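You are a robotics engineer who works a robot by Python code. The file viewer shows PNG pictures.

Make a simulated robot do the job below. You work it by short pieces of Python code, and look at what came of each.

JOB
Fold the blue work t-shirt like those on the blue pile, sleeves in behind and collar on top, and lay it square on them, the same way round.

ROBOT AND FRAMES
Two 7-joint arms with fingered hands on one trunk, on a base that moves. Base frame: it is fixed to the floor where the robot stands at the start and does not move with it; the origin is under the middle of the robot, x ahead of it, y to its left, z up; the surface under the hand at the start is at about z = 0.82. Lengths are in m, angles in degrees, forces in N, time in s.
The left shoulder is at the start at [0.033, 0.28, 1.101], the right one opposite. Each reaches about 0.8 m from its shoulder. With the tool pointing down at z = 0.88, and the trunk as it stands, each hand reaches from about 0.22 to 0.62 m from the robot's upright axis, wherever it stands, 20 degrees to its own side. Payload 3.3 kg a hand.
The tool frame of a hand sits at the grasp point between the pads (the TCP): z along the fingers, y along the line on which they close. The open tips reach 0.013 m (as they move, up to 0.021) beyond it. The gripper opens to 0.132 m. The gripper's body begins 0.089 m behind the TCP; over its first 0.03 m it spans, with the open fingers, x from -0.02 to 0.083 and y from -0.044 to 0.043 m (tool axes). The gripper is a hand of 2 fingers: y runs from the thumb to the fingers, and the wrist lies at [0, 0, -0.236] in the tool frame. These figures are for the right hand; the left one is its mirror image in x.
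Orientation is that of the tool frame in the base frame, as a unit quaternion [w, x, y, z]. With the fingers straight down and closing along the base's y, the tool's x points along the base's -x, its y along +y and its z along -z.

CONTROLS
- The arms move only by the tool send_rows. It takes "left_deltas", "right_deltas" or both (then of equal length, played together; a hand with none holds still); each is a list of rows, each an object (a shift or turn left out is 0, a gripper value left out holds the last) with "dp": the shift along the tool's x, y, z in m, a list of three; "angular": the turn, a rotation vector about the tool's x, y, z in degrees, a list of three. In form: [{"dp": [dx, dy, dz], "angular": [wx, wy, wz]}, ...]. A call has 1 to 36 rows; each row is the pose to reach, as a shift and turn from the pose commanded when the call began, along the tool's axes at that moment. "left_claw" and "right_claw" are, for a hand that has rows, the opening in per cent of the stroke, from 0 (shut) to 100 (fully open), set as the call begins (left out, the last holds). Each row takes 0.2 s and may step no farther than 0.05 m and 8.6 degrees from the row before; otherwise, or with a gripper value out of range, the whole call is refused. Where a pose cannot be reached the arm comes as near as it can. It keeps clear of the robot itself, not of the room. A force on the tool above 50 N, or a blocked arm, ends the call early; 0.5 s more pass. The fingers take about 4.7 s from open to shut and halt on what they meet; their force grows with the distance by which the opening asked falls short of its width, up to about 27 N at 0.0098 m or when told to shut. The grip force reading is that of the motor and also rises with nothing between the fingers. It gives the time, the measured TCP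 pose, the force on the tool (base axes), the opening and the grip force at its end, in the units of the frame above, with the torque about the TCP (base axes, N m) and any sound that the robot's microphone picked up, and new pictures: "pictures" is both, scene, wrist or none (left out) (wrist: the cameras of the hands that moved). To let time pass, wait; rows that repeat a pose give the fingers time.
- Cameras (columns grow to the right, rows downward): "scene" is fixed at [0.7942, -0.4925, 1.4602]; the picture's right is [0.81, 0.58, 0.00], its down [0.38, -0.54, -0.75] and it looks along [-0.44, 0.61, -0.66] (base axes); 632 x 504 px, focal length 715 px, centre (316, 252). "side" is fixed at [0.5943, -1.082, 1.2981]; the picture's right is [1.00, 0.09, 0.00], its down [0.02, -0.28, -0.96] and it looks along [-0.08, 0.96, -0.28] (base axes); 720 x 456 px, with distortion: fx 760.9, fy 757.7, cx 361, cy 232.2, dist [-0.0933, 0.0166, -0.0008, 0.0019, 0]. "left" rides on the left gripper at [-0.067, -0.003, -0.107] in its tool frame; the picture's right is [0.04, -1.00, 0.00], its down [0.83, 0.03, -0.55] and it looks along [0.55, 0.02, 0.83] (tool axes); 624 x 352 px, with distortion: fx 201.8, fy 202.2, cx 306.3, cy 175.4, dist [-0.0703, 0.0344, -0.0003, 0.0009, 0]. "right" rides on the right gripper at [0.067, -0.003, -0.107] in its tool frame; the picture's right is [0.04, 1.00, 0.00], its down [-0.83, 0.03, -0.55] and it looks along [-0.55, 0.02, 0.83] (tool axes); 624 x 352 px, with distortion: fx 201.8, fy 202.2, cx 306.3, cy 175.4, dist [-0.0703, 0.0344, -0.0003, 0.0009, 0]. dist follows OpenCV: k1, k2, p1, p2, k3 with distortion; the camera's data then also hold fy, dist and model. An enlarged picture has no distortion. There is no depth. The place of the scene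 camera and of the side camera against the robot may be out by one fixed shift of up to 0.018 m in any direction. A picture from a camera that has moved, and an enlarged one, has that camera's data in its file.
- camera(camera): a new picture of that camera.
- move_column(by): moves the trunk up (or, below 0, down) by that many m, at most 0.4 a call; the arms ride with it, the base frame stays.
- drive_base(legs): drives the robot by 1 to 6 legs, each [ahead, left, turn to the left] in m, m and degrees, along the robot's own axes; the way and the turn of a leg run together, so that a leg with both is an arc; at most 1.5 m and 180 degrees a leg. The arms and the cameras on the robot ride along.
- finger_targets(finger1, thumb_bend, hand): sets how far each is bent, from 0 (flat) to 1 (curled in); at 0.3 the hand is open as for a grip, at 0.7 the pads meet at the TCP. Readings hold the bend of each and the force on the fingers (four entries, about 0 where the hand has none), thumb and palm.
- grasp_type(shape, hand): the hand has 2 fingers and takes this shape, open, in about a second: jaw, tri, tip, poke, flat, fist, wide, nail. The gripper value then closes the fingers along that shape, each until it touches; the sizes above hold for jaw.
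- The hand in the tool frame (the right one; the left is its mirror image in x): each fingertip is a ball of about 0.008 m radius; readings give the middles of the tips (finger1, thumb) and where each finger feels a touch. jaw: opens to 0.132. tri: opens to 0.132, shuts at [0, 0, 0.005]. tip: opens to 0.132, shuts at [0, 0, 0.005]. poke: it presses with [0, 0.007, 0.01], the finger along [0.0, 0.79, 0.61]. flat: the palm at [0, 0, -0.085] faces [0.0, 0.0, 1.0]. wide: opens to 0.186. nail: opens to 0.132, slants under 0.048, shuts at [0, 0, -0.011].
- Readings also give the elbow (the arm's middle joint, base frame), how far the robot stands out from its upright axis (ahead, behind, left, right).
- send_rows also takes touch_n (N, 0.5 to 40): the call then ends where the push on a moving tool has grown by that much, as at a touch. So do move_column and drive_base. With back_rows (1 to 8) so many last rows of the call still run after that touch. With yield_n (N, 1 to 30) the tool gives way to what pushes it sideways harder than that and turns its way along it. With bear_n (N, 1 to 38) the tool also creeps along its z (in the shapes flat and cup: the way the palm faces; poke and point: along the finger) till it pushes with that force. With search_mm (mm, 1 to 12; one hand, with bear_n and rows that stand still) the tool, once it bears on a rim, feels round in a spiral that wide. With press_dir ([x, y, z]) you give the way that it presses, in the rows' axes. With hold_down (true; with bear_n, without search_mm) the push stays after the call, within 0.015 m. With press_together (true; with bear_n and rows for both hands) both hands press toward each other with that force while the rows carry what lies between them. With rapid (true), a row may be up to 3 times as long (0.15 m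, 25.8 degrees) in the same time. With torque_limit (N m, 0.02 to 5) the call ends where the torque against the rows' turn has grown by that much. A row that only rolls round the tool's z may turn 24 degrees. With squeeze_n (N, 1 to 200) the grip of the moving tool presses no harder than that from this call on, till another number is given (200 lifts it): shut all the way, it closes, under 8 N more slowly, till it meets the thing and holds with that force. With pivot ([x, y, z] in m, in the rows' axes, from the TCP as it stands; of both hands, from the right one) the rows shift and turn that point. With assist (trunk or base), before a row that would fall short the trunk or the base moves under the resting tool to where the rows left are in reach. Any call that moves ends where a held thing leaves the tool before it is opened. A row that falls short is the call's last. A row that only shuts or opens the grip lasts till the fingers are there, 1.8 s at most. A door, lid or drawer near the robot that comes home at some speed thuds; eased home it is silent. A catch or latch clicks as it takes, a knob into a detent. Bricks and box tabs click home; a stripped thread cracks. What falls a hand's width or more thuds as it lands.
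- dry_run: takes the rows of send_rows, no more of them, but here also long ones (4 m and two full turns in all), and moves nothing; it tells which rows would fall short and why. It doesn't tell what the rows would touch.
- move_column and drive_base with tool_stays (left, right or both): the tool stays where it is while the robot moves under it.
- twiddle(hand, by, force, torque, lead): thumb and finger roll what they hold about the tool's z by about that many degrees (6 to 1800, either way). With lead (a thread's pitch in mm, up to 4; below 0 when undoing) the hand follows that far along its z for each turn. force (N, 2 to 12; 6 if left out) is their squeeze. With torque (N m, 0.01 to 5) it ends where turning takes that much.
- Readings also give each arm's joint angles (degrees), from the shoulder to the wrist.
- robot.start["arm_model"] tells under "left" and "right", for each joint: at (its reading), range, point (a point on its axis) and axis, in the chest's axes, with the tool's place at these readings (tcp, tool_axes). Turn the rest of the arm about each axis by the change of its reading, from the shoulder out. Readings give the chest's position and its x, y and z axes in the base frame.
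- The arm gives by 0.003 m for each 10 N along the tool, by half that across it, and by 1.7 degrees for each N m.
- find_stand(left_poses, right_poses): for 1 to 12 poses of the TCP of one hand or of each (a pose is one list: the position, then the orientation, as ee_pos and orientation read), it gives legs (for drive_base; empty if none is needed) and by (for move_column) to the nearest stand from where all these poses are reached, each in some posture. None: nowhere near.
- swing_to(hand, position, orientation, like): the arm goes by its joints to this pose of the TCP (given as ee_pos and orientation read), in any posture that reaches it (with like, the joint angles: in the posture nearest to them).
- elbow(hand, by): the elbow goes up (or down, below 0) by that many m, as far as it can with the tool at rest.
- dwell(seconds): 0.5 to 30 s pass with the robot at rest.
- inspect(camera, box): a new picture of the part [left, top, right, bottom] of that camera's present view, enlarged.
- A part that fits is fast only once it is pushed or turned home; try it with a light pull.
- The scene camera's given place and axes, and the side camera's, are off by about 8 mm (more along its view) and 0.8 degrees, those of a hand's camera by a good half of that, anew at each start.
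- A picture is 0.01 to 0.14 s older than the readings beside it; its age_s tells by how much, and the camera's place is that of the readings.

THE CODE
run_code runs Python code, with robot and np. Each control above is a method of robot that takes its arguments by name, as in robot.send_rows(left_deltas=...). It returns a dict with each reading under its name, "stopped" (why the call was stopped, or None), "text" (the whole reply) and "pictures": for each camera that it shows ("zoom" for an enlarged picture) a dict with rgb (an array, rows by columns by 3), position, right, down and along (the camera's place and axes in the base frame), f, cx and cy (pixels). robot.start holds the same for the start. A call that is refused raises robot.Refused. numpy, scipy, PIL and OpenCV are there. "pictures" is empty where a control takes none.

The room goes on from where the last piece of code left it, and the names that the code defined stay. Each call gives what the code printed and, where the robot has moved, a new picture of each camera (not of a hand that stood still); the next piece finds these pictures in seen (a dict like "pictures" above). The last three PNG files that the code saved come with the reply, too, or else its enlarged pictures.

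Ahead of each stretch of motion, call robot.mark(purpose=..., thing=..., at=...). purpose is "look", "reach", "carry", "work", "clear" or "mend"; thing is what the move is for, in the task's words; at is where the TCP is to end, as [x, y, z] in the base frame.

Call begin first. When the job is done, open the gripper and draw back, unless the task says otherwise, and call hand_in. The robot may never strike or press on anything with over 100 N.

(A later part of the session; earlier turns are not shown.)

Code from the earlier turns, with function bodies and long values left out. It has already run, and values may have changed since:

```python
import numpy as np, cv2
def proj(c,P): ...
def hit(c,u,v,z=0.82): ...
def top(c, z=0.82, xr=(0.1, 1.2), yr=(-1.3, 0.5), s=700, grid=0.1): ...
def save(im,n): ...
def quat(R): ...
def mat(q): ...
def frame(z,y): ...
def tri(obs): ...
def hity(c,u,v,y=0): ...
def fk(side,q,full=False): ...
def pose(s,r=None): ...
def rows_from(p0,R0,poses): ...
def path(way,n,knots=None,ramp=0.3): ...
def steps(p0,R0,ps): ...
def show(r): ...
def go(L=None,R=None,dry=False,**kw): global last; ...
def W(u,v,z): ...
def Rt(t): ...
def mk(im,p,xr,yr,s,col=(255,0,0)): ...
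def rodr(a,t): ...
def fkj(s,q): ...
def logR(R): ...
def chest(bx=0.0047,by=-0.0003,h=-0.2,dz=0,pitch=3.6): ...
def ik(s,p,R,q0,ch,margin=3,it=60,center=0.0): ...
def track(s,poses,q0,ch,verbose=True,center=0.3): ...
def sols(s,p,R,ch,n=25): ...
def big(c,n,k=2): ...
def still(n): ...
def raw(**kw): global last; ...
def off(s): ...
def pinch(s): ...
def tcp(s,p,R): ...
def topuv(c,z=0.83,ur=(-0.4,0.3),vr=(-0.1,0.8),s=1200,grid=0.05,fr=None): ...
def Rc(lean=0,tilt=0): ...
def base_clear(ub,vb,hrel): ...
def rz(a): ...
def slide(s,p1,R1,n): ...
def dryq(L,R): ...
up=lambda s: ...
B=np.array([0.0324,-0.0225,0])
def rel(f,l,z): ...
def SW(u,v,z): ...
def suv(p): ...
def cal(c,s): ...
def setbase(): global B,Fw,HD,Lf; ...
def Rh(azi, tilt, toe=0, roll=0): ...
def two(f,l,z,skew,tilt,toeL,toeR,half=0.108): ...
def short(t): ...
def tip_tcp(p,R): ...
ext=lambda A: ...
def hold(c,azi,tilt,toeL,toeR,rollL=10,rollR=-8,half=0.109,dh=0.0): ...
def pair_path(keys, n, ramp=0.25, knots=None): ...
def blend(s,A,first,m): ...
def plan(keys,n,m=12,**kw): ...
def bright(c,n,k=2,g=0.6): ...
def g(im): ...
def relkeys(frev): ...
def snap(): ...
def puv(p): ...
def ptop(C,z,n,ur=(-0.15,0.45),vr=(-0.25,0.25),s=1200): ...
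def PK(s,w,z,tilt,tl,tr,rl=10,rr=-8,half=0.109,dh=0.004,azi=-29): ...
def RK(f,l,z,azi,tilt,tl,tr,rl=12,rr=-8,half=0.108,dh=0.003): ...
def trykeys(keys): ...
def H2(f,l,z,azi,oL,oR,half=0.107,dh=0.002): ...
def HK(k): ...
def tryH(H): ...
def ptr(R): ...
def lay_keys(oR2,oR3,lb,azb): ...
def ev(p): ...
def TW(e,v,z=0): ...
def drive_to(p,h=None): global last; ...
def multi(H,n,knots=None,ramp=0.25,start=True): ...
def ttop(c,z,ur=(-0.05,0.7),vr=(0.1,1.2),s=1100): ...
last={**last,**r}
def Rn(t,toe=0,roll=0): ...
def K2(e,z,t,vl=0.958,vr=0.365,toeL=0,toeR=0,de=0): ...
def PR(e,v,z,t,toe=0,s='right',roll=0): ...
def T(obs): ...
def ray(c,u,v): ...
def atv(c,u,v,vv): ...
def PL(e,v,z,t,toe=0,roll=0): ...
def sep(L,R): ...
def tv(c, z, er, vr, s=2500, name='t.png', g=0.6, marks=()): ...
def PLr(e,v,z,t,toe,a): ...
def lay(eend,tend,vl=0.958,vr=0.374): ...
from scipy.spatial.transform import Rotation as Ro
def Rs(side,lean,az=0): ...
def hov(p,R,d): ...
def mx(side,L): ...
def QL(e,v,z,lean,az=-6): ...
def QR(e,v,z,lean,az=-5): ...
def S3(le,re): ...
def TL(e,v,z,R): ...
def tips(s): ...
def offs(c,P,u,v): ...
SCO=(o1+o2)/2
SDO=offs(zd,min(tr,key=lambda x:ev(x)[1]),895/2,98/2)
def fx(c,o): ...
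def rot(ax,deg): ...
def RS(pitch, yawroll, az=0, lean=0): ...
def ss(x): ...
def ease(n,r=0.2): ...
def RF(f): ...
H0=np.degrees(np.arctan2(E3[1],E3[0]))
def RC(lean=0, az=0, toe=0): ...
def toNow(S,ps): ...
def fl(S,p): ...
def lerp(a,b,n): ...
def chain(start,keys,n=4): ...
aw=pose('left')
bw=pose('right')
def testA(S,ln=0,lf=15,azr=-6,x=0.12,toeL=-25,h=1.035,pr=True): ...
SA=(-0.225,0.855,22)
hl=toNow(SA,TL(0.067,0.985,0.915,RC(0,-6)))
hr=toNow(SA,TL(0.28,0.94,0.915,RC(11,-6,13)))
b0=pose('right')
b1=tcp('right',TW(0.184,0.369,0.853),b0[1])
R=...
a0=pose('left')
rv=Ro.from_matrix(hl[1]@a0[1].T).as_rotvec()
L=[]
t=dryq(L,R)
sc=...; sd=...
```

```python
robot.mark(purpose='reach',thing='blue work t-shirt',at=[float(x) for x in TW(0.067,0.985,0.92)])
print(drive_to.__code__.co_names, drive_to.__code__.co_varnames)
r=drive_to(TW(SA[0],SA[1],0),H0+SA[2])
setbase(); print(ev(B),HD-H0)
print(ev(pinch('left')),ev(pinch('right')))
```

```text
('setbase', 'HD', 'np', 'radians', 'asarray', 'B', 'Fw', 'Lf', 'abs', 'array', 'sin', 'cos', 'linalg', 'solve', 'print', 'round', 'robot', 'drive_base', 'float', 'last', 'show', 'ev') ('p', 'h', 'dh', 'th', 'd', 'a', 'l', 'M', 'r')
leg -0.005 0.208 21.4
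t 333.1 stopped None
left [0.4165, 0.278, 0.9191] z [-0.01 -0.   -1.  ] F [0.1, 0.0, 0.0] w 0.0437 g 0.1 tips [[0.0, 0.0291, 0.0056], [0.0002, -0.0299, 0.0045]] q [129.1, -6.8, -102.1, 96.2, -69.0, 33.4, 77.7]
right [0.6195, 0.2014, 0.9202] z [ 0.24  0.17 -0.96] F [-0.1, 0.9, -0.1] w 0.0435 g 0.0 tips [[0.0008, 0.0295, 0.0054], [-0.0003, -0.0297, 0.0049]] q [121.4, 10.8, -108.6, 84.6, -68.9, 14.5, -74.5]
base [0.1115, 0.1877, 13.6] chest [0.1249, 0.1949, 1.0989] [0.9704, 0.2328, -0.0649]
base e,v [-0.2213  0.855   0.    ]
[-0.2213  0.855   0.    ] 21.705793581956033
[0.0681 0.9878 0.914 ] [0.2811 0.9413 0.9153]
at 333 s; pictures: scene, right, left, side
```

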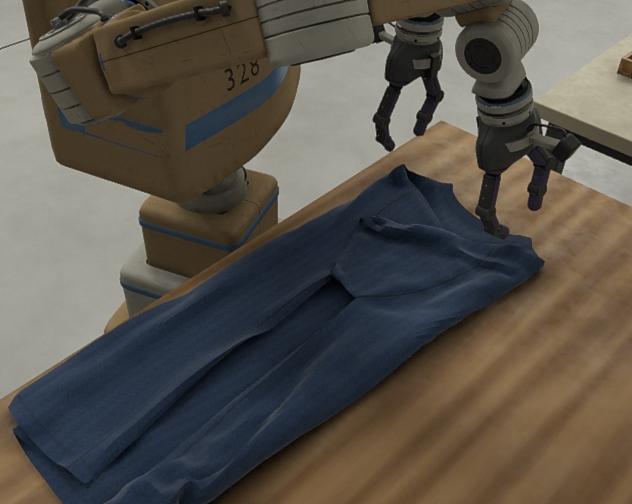

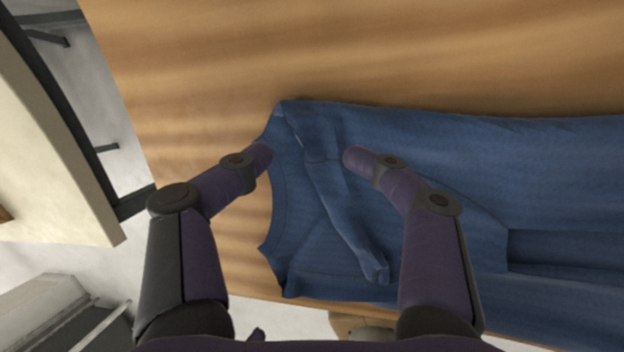

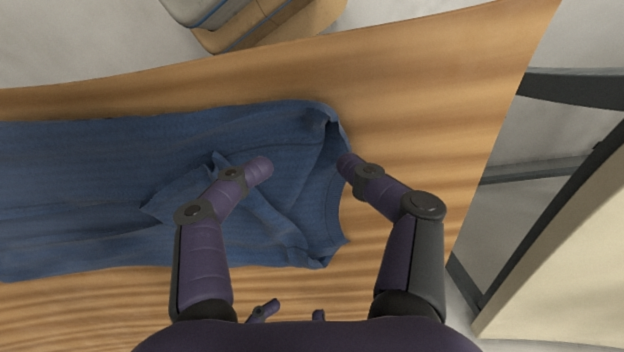

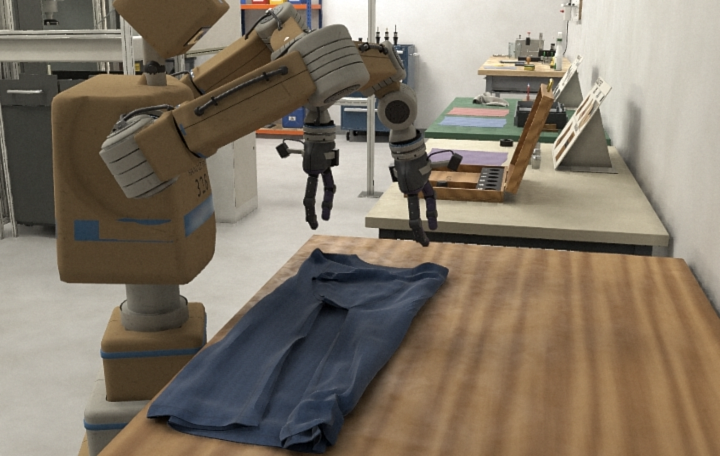

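```python
C=snap()
a=tv(C['left'],0.833,(-0.02,0.17),(0.86,1.08),s=4500,name='t0.png',marks=[(0.067,0.99)]); b=tv(C['right'],0.833,(0.17,0.36),(0.86,1.08),s=4500,name='t1.png',marks=[(0.28,0.955)])
a=robot.inspect(camera='scene',box=[360,140,560,300]); zs=fx(a['pictures']['zoom'],SCO); bright(zs,'z0.png',k=2,g=0.5)
```

```text
at 333 s; pictures: t0.png, t1.png, z0.png
```

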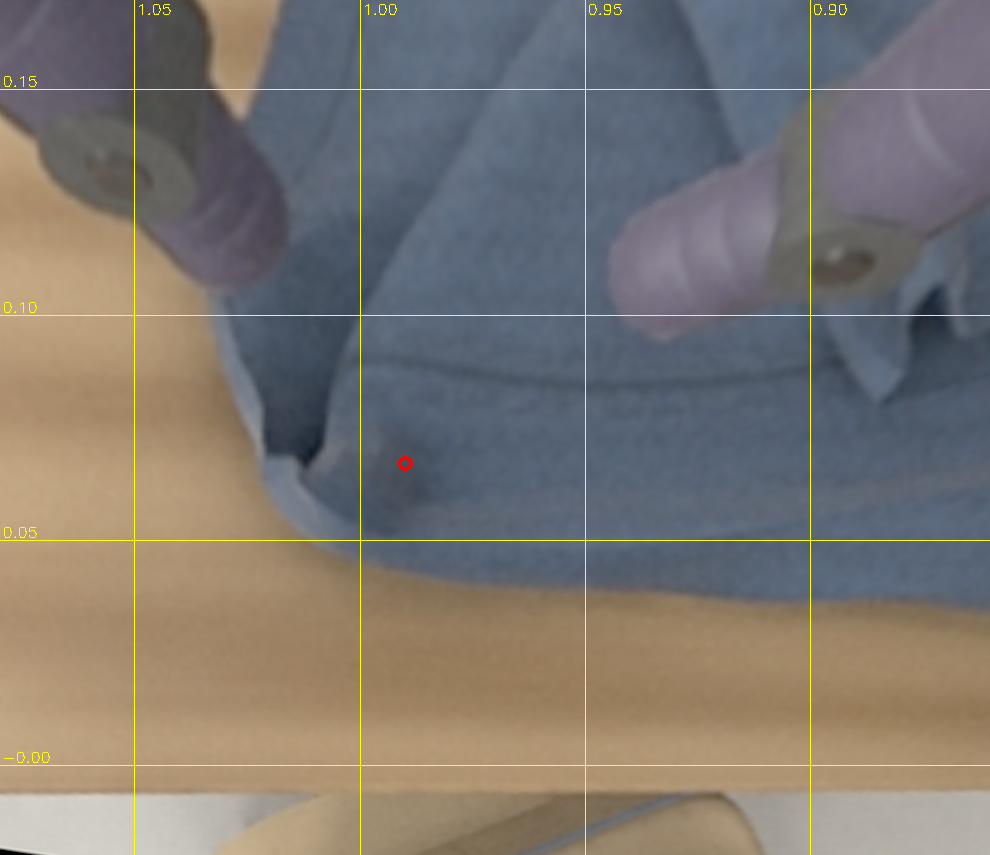

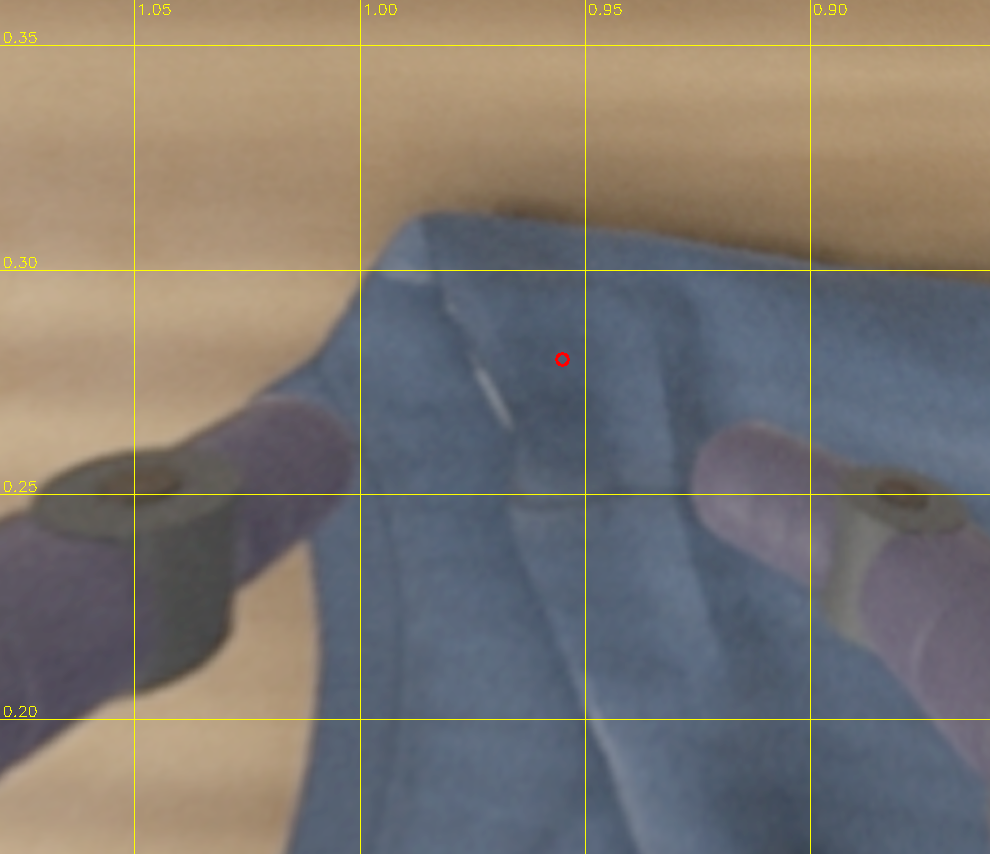

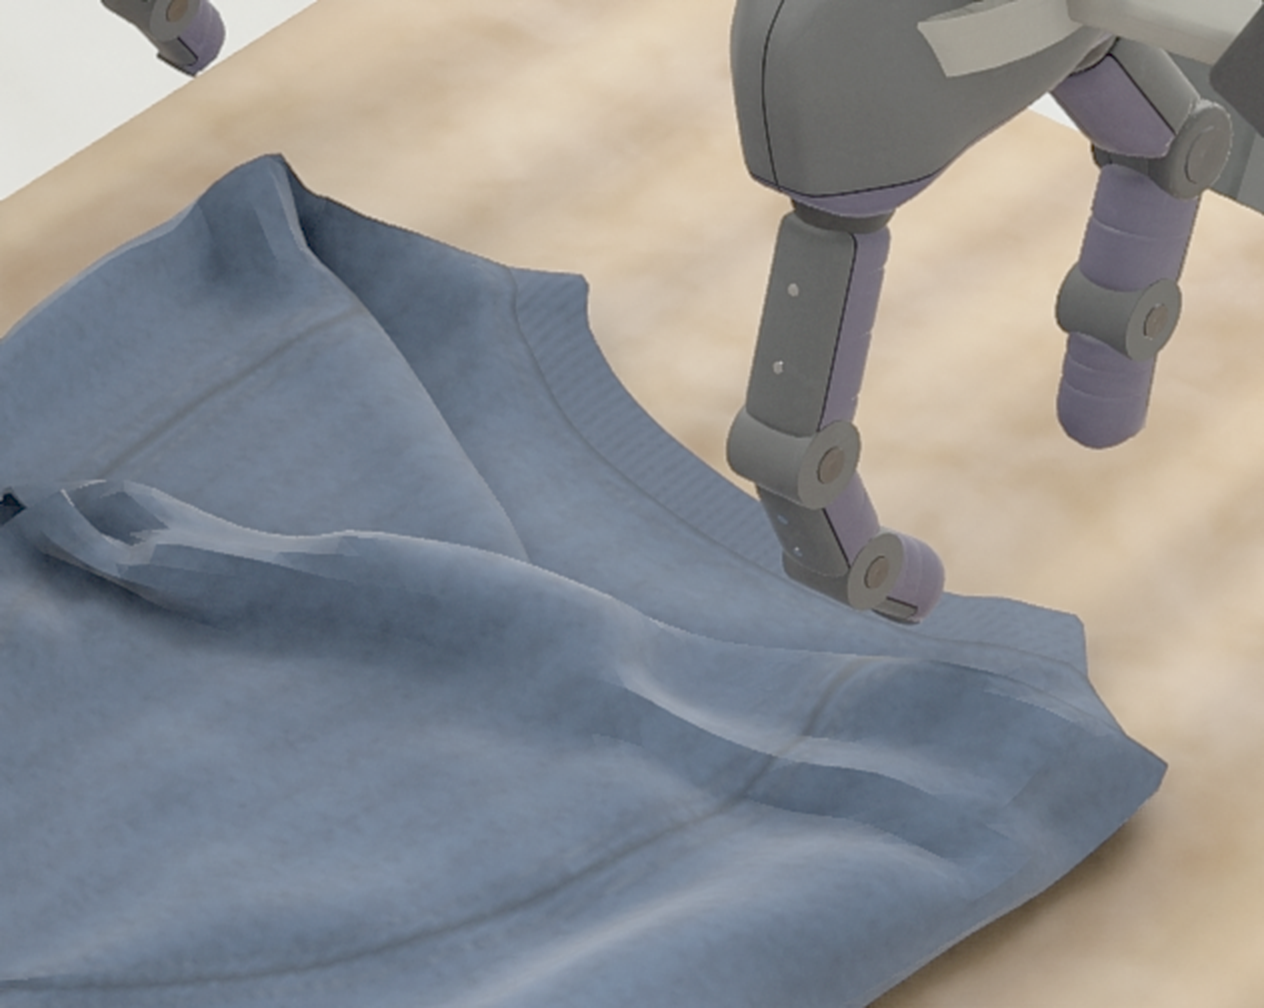

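```python
a5=TL(0.072,0.980,0.836,RC(0,-6)); b5=TL(0.282,0.958,0.836,RC(10,-8))
L=path([pose('left'),a5],8); R=path([pose('right'),TL(0.282,0.953,0.865,RC(10,-7,4)),b5],8)
t=dryq(L,R); print(t)
if 'every' in t:
    robot.mark(purpose='reach',thing='blue work t-shirt',at=[float(x) for x in a5[0]])
    r=go(L,R)
    r=raw(left_deltas=still(6),right_deltas=still(6),bear_n=8)
    print(ev(pinch('left')),ev(pinch('right')))
```

```text
every row is in reach
t 335.8 stopped None
left [0.4194, 0.2699, 0.8409] z [-0.  0. -1.] F [0.1, 0.2, 0.0] w 0.0437 g 0.2 tips [[0.0, 0.0291, 0.0056], [0.0002, -0.0299, 0.0045]] q [118.7, -10.5, -107.4, 96.3, -65.4, 22.1, 79.9]
right [0.624, 0.2181, 0.8408] z [ 0.17 -0.04 -0.99] F [-0.1, 0.4, 0.7] w 0.0435 g 0.1 tips [[0.0008, 0.0295, 0.0054], [-0.0003, -0.0297, 0.0049]] q [112.1, -9.5, -120.9, 57.5, -71.4, 23.4, -83.2]
base [0.1116, 0.1875, 13.6] chest [0.1252, 0.1947, 1.0989] [0.9704, 0.2324, -0.0651]
t 337.5 stopped None
left [0.4197, 0.269, 0.8354] z [ 0.   -0.01 -1.  ] F [0.1, -1.4, 5.5] w 0.0361 g 2.3 tips [[0.0007, 0.022, 0.0034], [0.0001, -0.0242, 0.003]] q [117.8, -10.4, -107.9, 96.0, -64.9, 21.2, 79.6]
right [0.6242, 0.217, 0.8377] z [ 0.16 -0.06 -0.99] F [-1.5, 0.4, 8.8] w 0.0419 g 0.1 tips [[-0.0007, 0.0288, 0.0051], [-0.0003, -0.0297, 0.0049]] q [111.5, -10.5, -122.0, 55.7, -71.5, 24.3, -83.9]
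base [0.1116, 0.1875, 13.6] chest [0.1239, 0.1944, 1.099] [0.9705, 0.2324, -0.0638]
[0.0729 0.98   0.8322] [0.2826 0.9567 0.8327]
at 338 s; pictures: scene, right, left, side
```

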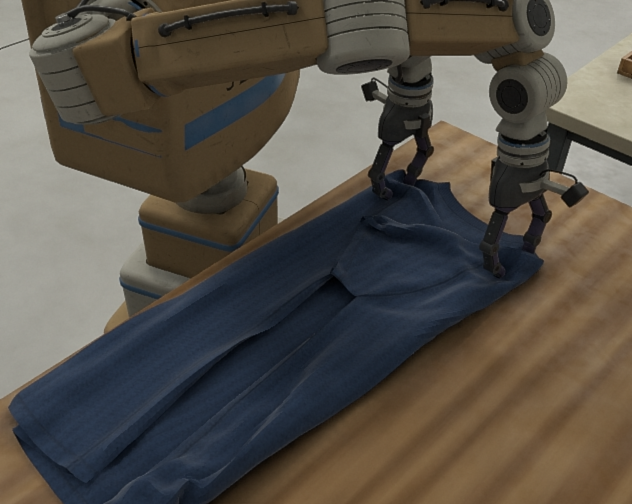

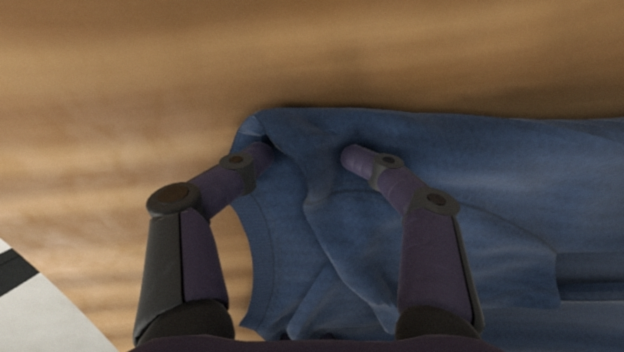

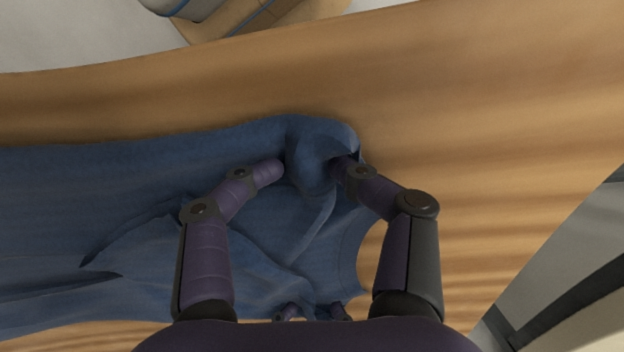

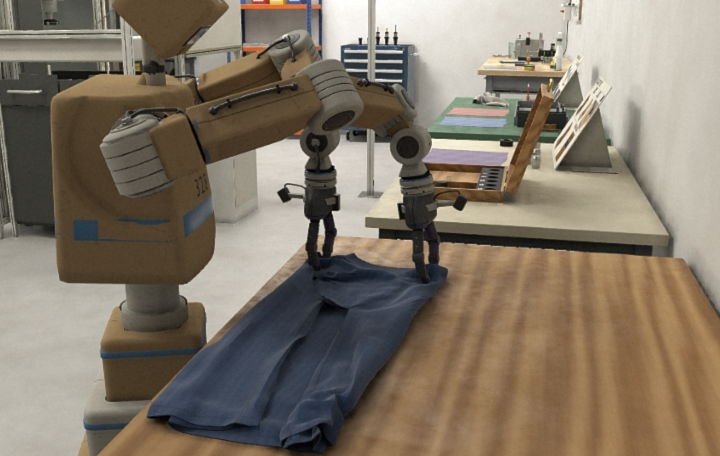

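```python
robot.mark(purpose='work',thing='blue work t-shirt',at=[float(x) for x in last['left_ee_pos']])
r=raw(left_deltas=still(10),right_deltas=still(10),bear_n=8,left_claw=0,right_claw=0)
print(ev(pinch('left')),ev(pinch('right')))
a=robot.inspect(camera='left',box=[200,90,420,260]); bright(a['pictures']['zoom'],'z0.png',k=2,g=0.5)
a=robot.inspect(camera='right',box=[190,80,410,250]); bright(a['pictures']['zoom'],'z1.png',k=2,g=0.5)
a=robot.inspect(camera='scene',box=[350,130,570,310]); bright(a['pictures']['zoom'],'z2.png',k=2,g=0.5)
```

```text
t 341.9 stopped None
left [0.4196, 0.2691, 0.8338] z [ 0. -0. -1.] F [0.7, -0.3, 7.6] w 0.0161 g 26.3 tips [[0.0001, 0.0072, 0.0009], [0.001, -0.0108, 0.0013]] q [117.6, -10.6, -108.0, 95.9, -65.0, 21.0, 79.7]
right [0.625, 0.2165, 0.8343] z [ 0.16 -0.05 -0.99] F [-1.7, 0.2, 9.4] w 0.0122 g 27.4 tips [[-0.0002, 0.0192, 0.0022], [0.0006, 0.0026, 0.0005]] q [111.1, -10.2, -122.0, 56.0, -71.1, 23.8, -83.8]
base [0.1116, 0.1875, 13.6] chest [0.1238, 0.1943, 1.099] [0.9705, 0.2324, -0.0637]
[0.073  0.9808 0.8327] [0.282  0.9451 0.833 ]
at 342 s; pictures: scene, right, left, side, z0.png, z1.png, z2.png
```

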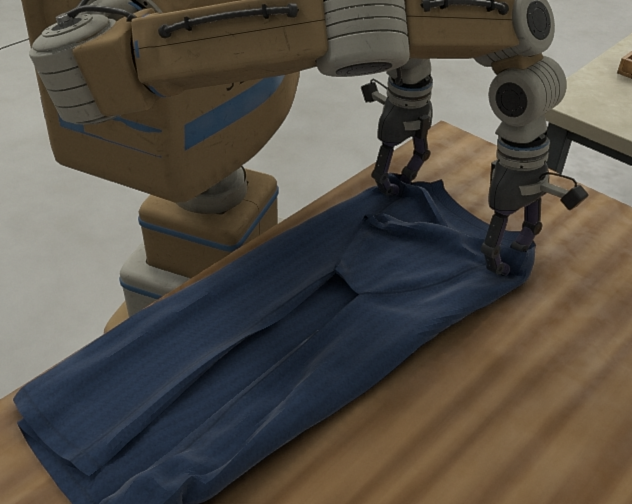

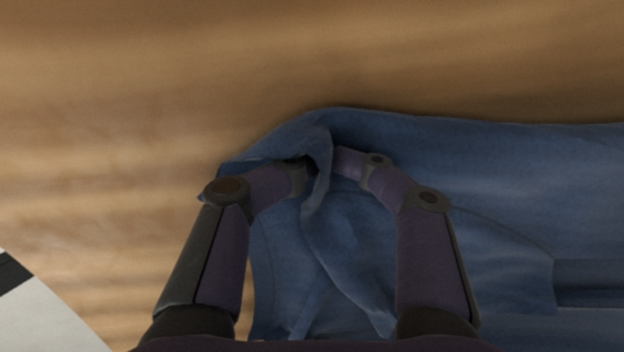

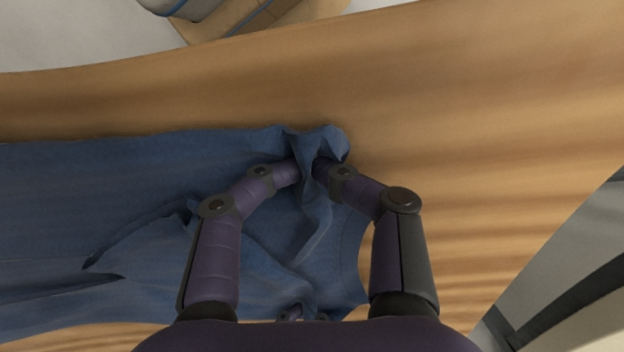

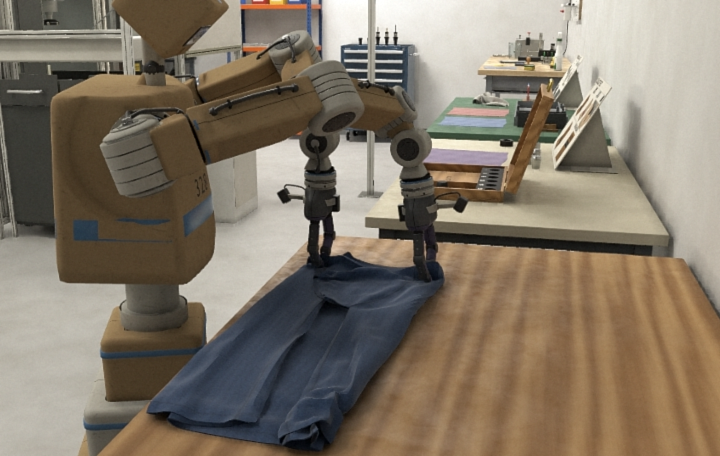

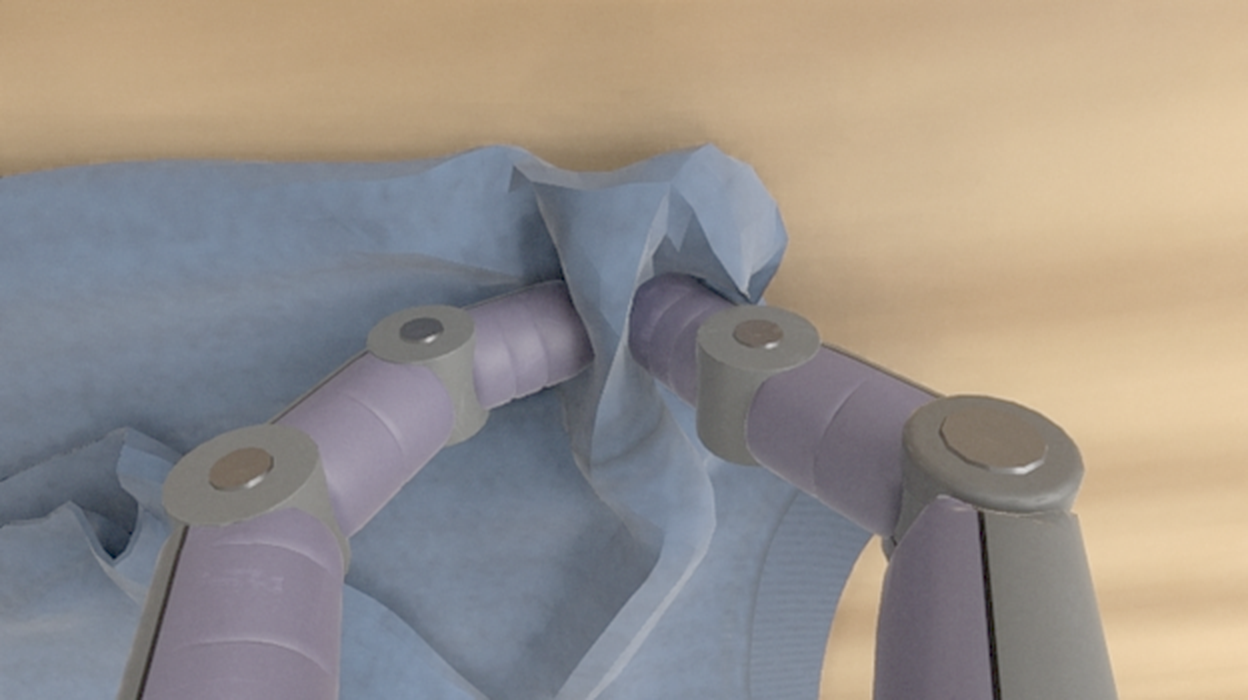

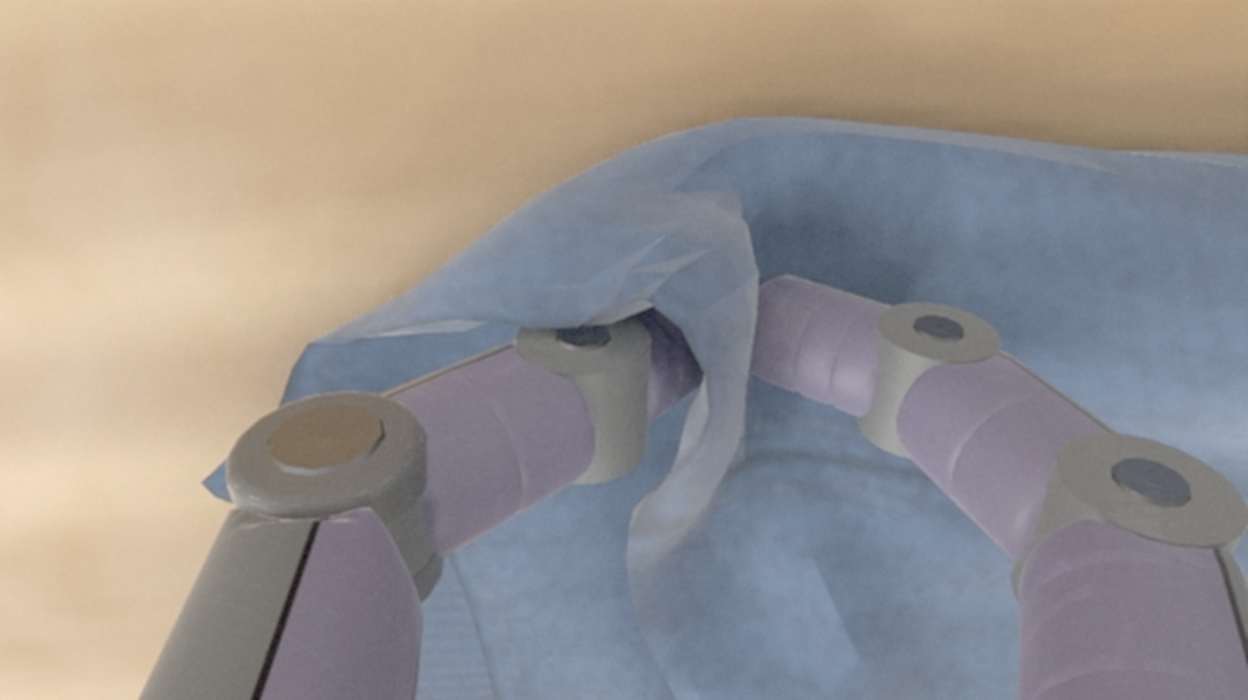

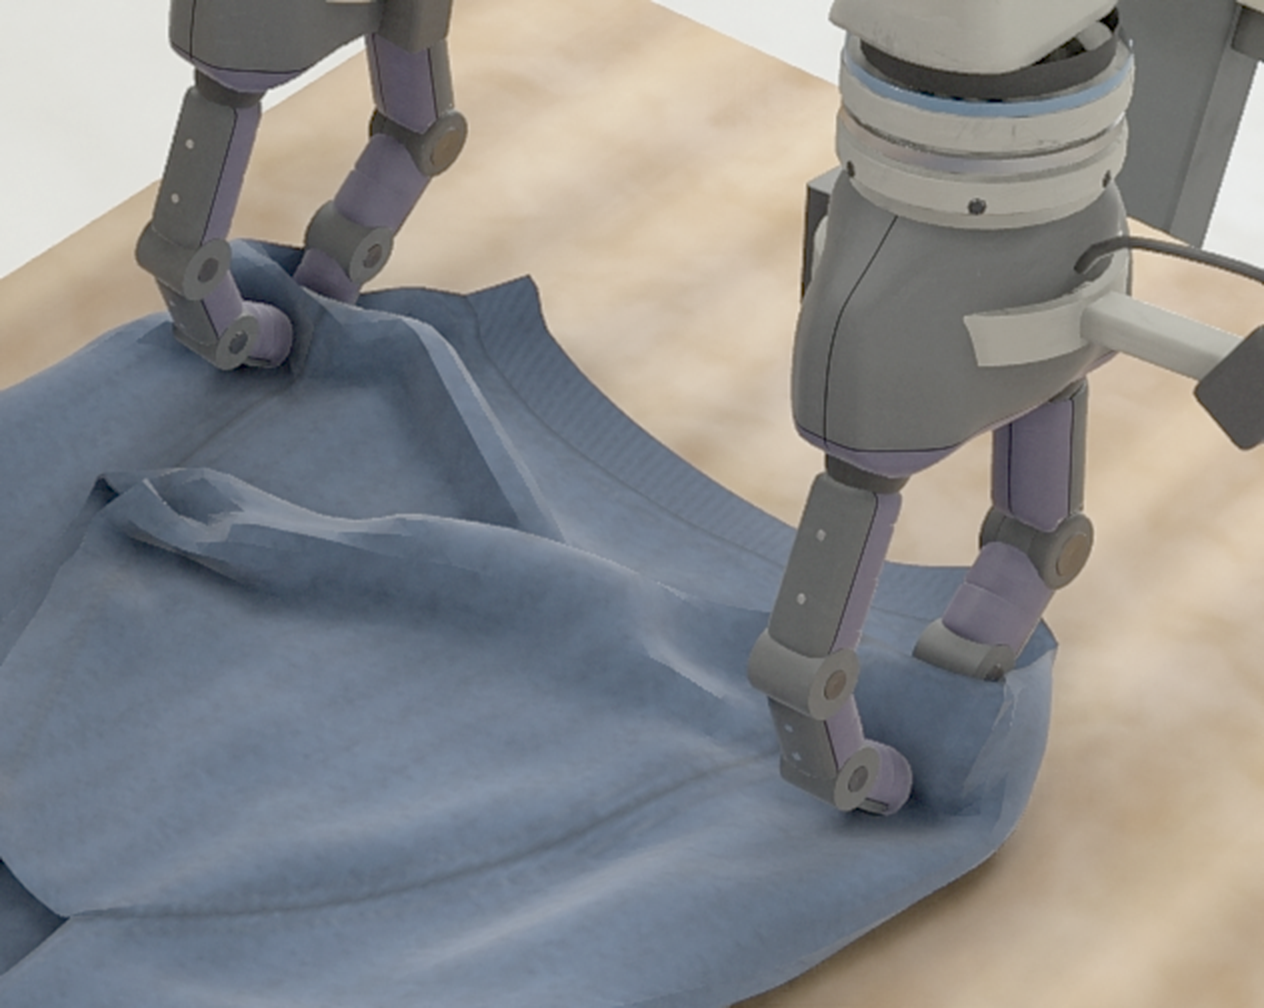

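```python
def CL(e,v,z,lean=0,az=-6,toe=0): return tcp('left',TW(e,v,z),RC(lean,az,toe))
def CR(e,v,z,lean=10,az=-7,toe=0): return tcp('right',TW(e,v,z),RC(lean,az,toe))
H=[(CL(0.071,0.962,0.868,0,-6,-3),CR(0.28,0.928,0.868,10,-8,2)),(CL(0.068,0.928,0.925,0,-6,-9),CR(0.278,0.897,0.925,11,-7,3))]
L,R=multi(H,8)
t=dryq(L,R); print(t,sep(L,R))
if 'every' in t:
    robot.mark(purpose='work',thing='blue work t-shirt',at=[float(x) for x in L[-1][0]])
    r=go(L,R)
    a=robot.inspect(camera='scene',box=[320,90,570,330]); bright(a['pictures']['zoom'],'z2.png',k=2,g=0.5)
    a=robot.inspect(camera='side',box=[270,170,480,340]); bright(a['pictures']['zoom'],'z1.png',k=2,g=0.5)
```

```text
every row is in reach [0.212 0.212 0.212 0.212 0.212 0.212 0.212 0.212]
t 344.7 stopped None
left [0.4075, 0.2177, 0.9239] z [-0.04 -0.15 -0.99] F [0.3, 0.1, -0.4] w 0.0136 g 26.8 tips [[-0.0005, 0.0072, 0.0028], [0.001, -0.0108, 0.0013]] q [124.7, -8.9, -96.2, 92.4, -67.0, 32.1, 80.8]
right [0.6142, 0.1705, 0.9238] z [ 0.2   0.   -0.98] F [-0.1, 0.5, -0.3] w 0.012 g 27.0 tips [[-0.0002, 0.0192, 0.0022], [-0.0003, 0.0018, 0.0013]] q [127.1, 4.2, -118.9, 80.2, -69.6, 25.8, -76.5]
base [0.1116, 0.1875, 13.6] chest [0.125, 0.1942, 1.0997] [0.9705, 0.2324, -0.0645]
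at 345 s; pictures: scene, right, left, side, z2.png, z1.png
```

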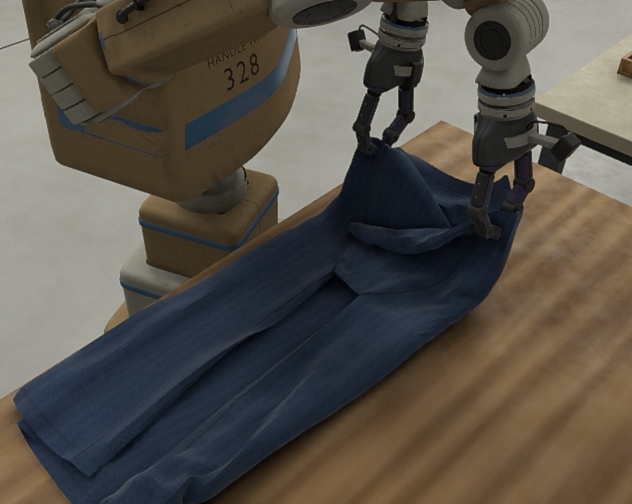

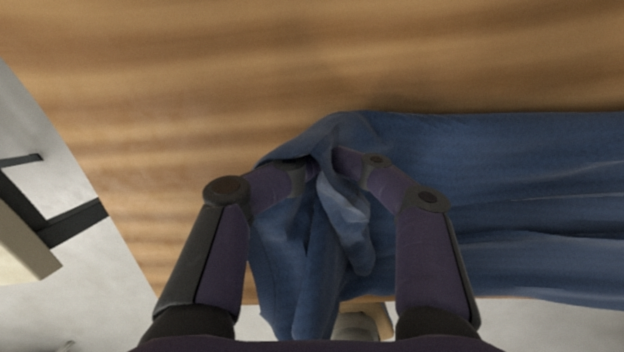

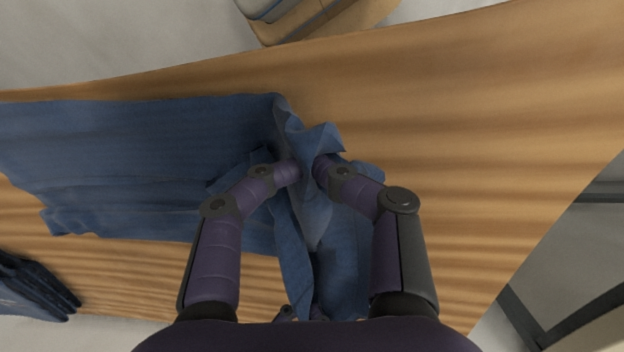

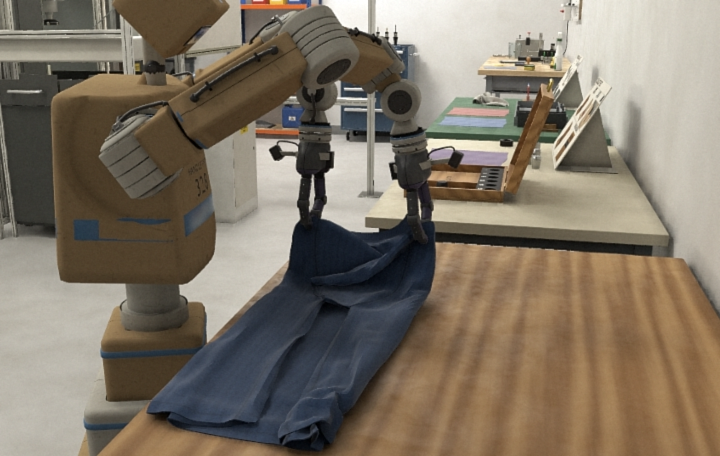

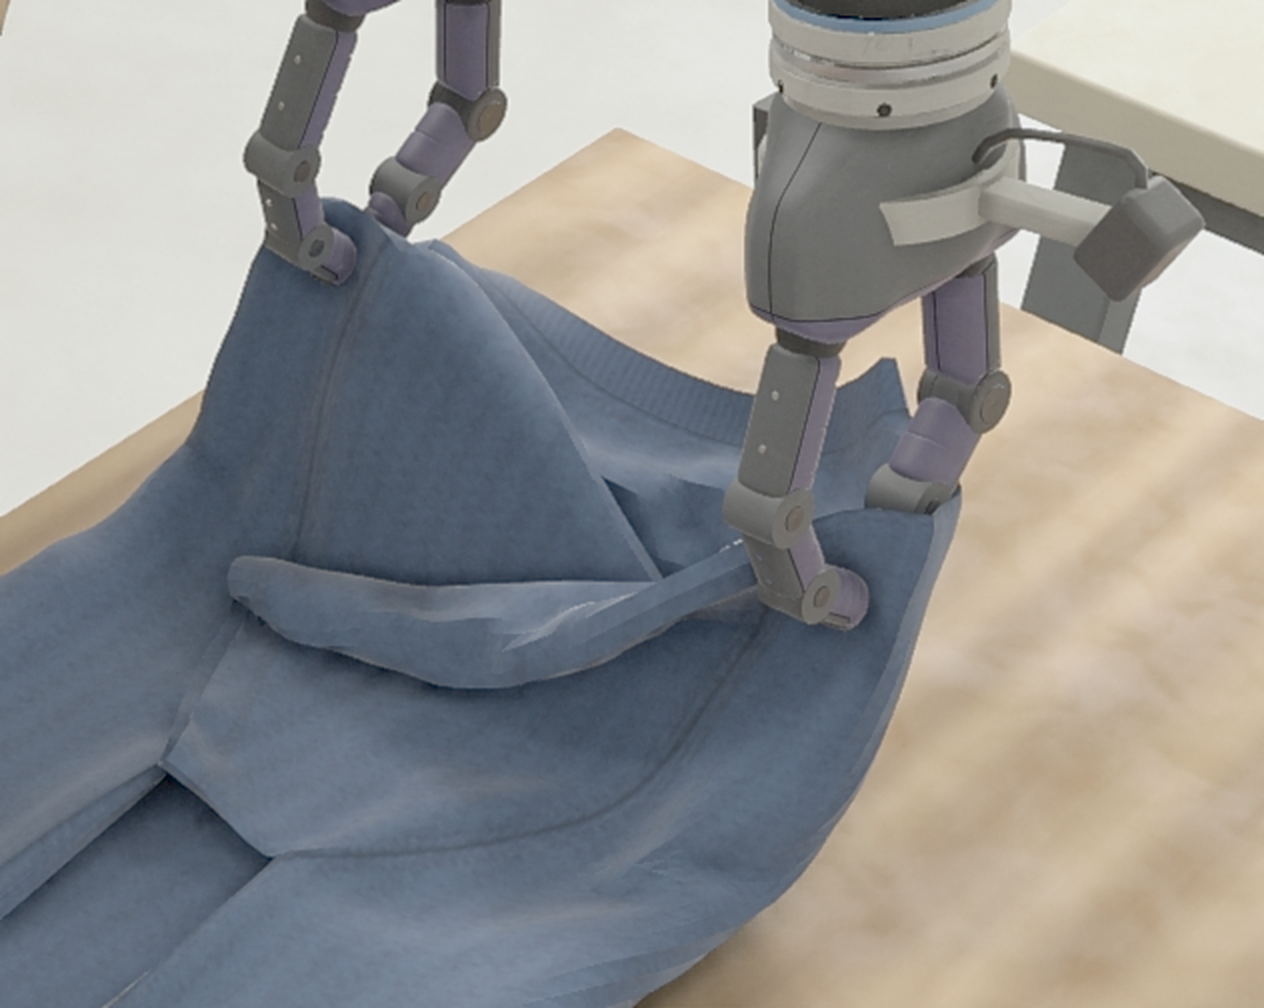

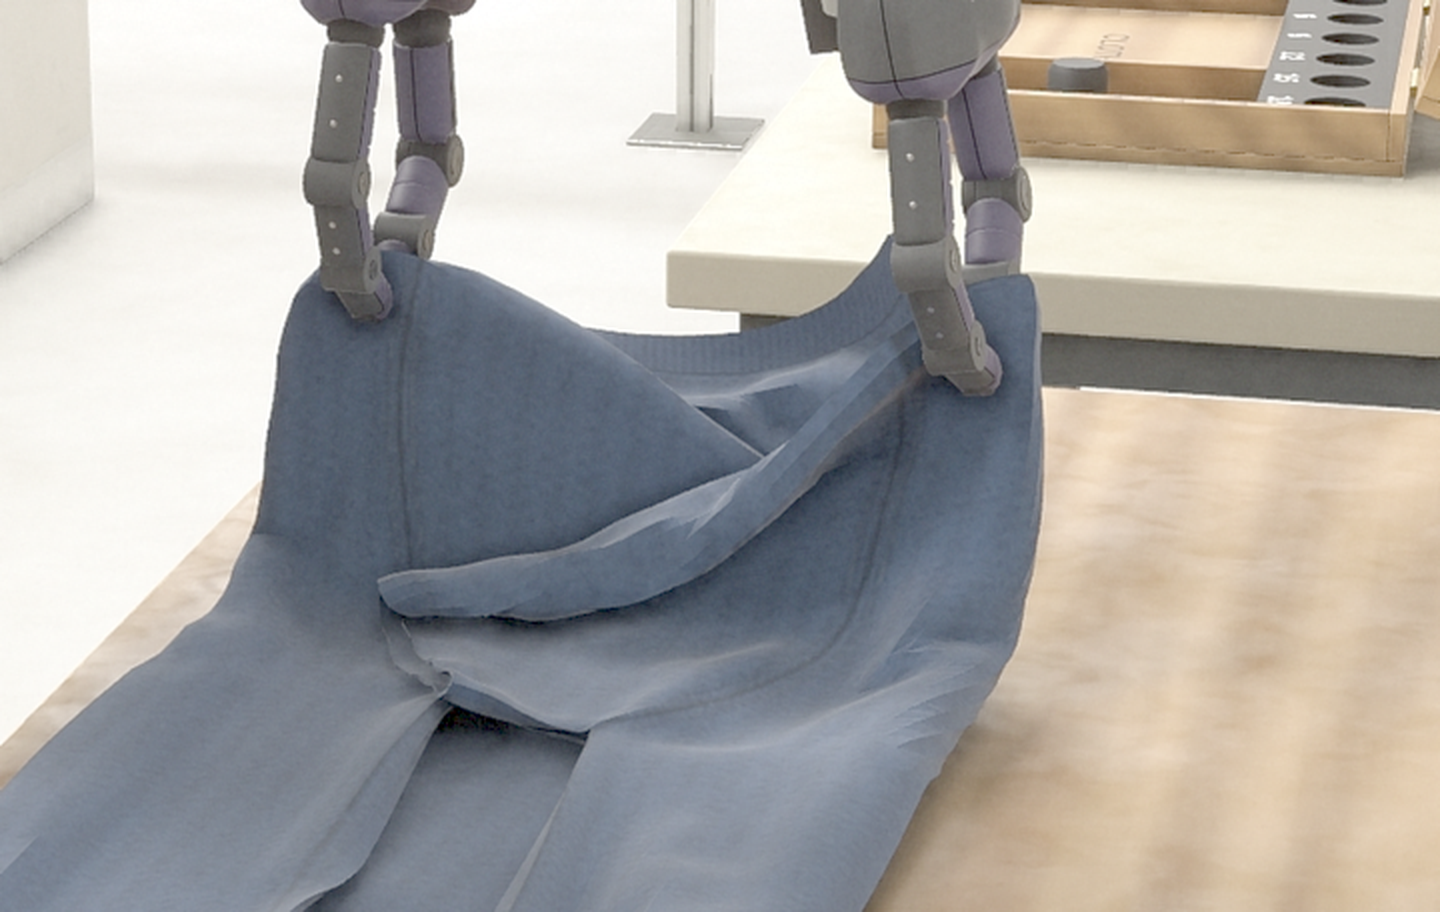

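```python
H=[(CL(0.063,0.892,0.985,0,-5,-17),CR(0.277,0.865,0.985,12,-6,2)),(CL(0.058,0.858,1.04,0,-5,-25),CR(0.275,0.838,1.04,13,-5,0))]
L1,R1=multi(H,9)
t=dryq(L1,R1); print(t,sep(L1,R1))
SAn=(ev(B)[0],ev(B)[1],HD-H0)
# stand B: same heading, shifted
for dv,de,dh in [(-0.33,-0.025,0),(-0.36,-0.03,0),(-0.38,-0.03,0)]:
    SB=(SAn[0]+de,SAn[1]+dv,SAn[2]+dh)
    kl=[CL(0.036,0.47,0.95,0,-2,-28),CL(0.036,0.435,0.865,0,-2,-28)]; kr=[CR(0.25,0.47,0.95,10,-2,-5),CR(0.25,0.45,0.865,8,-2,-10)]
    L=L1+chain(L1[-1],[toNow(SB,k) for k in kl],3); R=R1+chain(R1[-1],[toNow(SB,k) for k in kr],3)
    print(SB,fl(SB,kl[1][0]),dryq(L,R)[:150])
```

```text
every row is in reach [0.212 0.213 0.214 0.215 0.216 0.217 0.217 0.218 0.218]
(np.float64(-0.2463), np.float64(0.5249999999999999), np.float64(21.705793581956033)) [ 0.229 -0.188  0.868] left hand would fall short: row 13, 14, 15 (row 13: the arm would meet the robot's body; short by 0.017 m and 0.0 degrees; the last pose is in reach w
(np.float64(-0.25129999999999997), np.float64(0.495), np.float64(21.705793581956033)) [ 0.244 -0.162  0.868] every row is in reach
(np.float64(-0.25129999999999997), np.float64(0.475), np.float64(21.705793581956033)) [ 0.252 -0.144  0.868] every row is in reach
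at 345 s; pictures: scene, side
```

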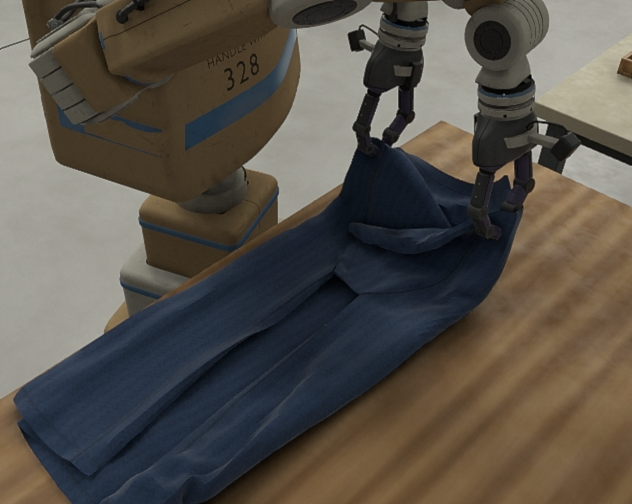

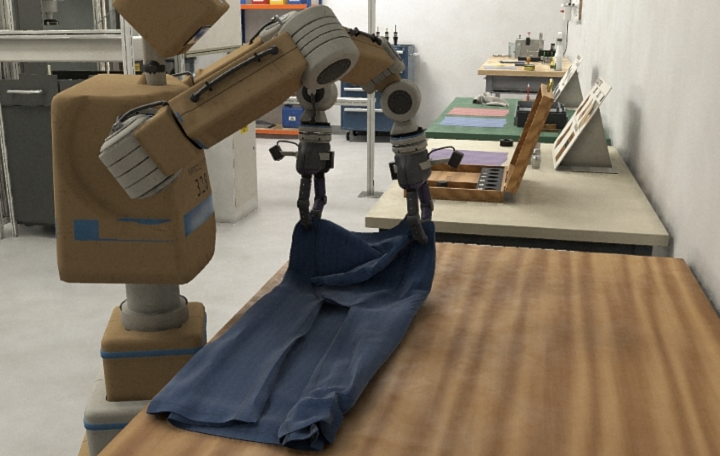

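```python
def testB(SB,toeR,vmid=0.558,pr=True):
    H=[(CL(0.063,0.892,0.985,0,-5,-17),CR(0.277,0.865,0.985,12,-6,toeR*0.55)),(CL(0.058,0.858,1.04,0,-4,-23),CR(0.275,0.842,1.04,13,-4,toeR))]
    L1,R1=multi(H,5)
    d=TW(-0.018,vmid-0.858,0)-TW(0,0,0)
    m=((L1[-1][0]+d,L1[-1][1]),(R1[-1][0]+d,R1[-1][1]))
    kl=[m[0],CL(0.037,0.48,0.95,0,-2,0),CL(0.036,0.435,0.862,0,-2,5),CL(0.03,0.35,0.85,0,-2,-18)]; kr=[m[1],CR(0.252,0.485,0.95,11,-2,18),CR(0.25,0.45,0.862,10,-2,10),CR(0.245,0.36,0.85,8,-2,-5)]
    L=L1+chain(L1[-1],[toNow(SB,k) for k in kl],4); R=R1+chain(R1[-1],[toNow(SB,k) for k in kr],4)
    print(SB,toeR,fl(SB,m[0][0])[:2],fl(SB,m[1][0])[:2],fl(SB,kl[2][0])[:2],'\n   ',dryq(L,R)[:330])
testB((-0.258,0.31,21.7),28); testB((-0.258,0.33,21.7),28); testB((-0.258,0.33,21.7),20); testB((-0.258,0.31,21.7),28,0.535)
```

```text
(-0.258, 0.31, 21.7) 28 [0.368 0.12 ] [0.568 0.033] [0.318 0.006] 
    right hand would fall short: row 9 (row 9: the arm would meet the robot's body; short by 0.008 m and 0.0 degrees; another posture of the arm reaches the last pose; with a
(-0.258, 0.33, 21.7) 28 [0.361 0.101] [0.56  0.014] [ 0.311 -0.013] 
    left hand would fall short: row 16, 17, 18 (row 16: the arm would meet the robot's body; short by 0.012 m and 1.0 degrees; another posture of the arm reaches the last pos
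(-0.258, 0.33, 21.7) 20 [0.361 0.101] [0.561 0.015] [ 0.311 -0.013] 
    left hand would fall short: row 16, 17, 18 (row 16: the arm would meet the robot's body; short by 0.012 m and 1.0 degrees; another posture of the arm reaches the last pos | right hand would fall short: row 9, 10 (row 9: the arm would meet the robot's body; short by 0.033 m and 0.0 degrees; another posture of the arm reaches the 
(-0.258, 0.31, 21.7) 28 [0.359 0.098] [0.559 0.011] [0.318 0.006] 
    every row is in reach
at 345 s; pictures: scene, side
```

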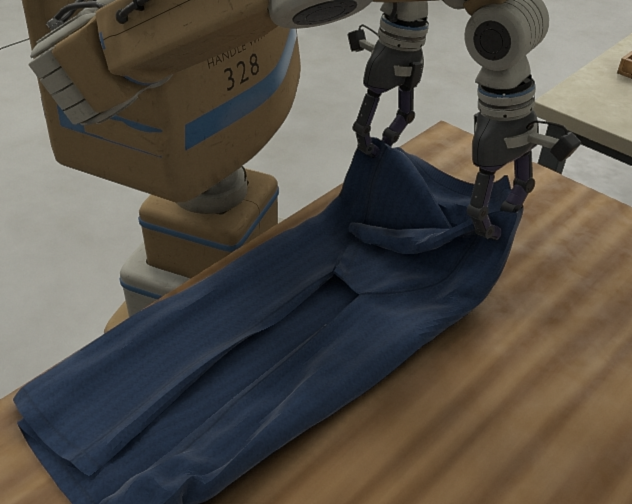

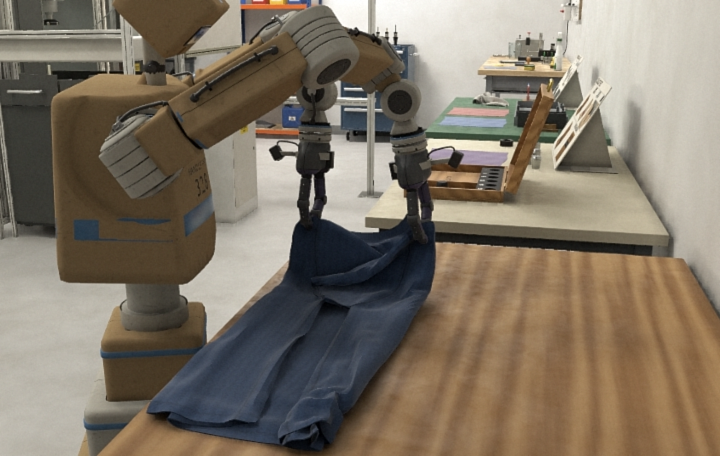

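```python
H=[(CL(0.063,0.893,0.985,0,-5,-15),CR(0.277,0.866,0.985,12,-6,14)),(CL(0.058,0.862,1.04,0,-4,-21),CR(0.274,0.844,1.04,13,-4,27))]
L1,R1=multi(H,9)
t=dryq(L1,R1); print(t,sep(L1,R1))
if 'every' in t:
    robot.mark(purpose='work',thing='blue work t-shirt',at=[float(x) for x in L1[-1][0]])
    r=go(L1,R1)
    sc=fx(robot.camera(camera='scene')['pictures']['scene'],SCO); sd=fx(robot.camera(camera='side')['pictures']['side'],SDO)
    tv(sd,0.828,(-0.05,0.42),(0.3,0.9),s=1500,name='t1.png')
```

```text
every row is in reach [0.212 0.213 0.214 0.215 0.216 0.216 0.217 0.217 0.217]
t 347.1 stopped None
left [0.3885, 0.1551, 1.043] z [-0.08 -0.35 -0.93] F [0.4, 0.1, -0.7] w 0.0131 g 26.7 tips [[-0.0005, 0.0072, 0.0028], [0.001, -0.0108, 0.0013]] q [133.9, -8.3, -85.4, 82.3, -66.1, 45.4, 84.1]
right [0.6015, 0.1146, 1.0461] z [ 0.31  0.39 -0.87] F [0.2, 0.8, -1.7] w 0.0106 g 27.1 tips [[-0.0004, 0.0179, 0.0026], [-0.0002, 0.0025, 0.0027]] q [140.1, 38.0, -106.5, 106.1, -65.2, 21.9, -75.3]
base [0.1116, 0.1875, 13.6] chest [0.1248, 0.1931, 1.0987] [0.9705, 0.2325, -0.0645]
at 347 s; pictures: scene, right, left, side, t1.png
```

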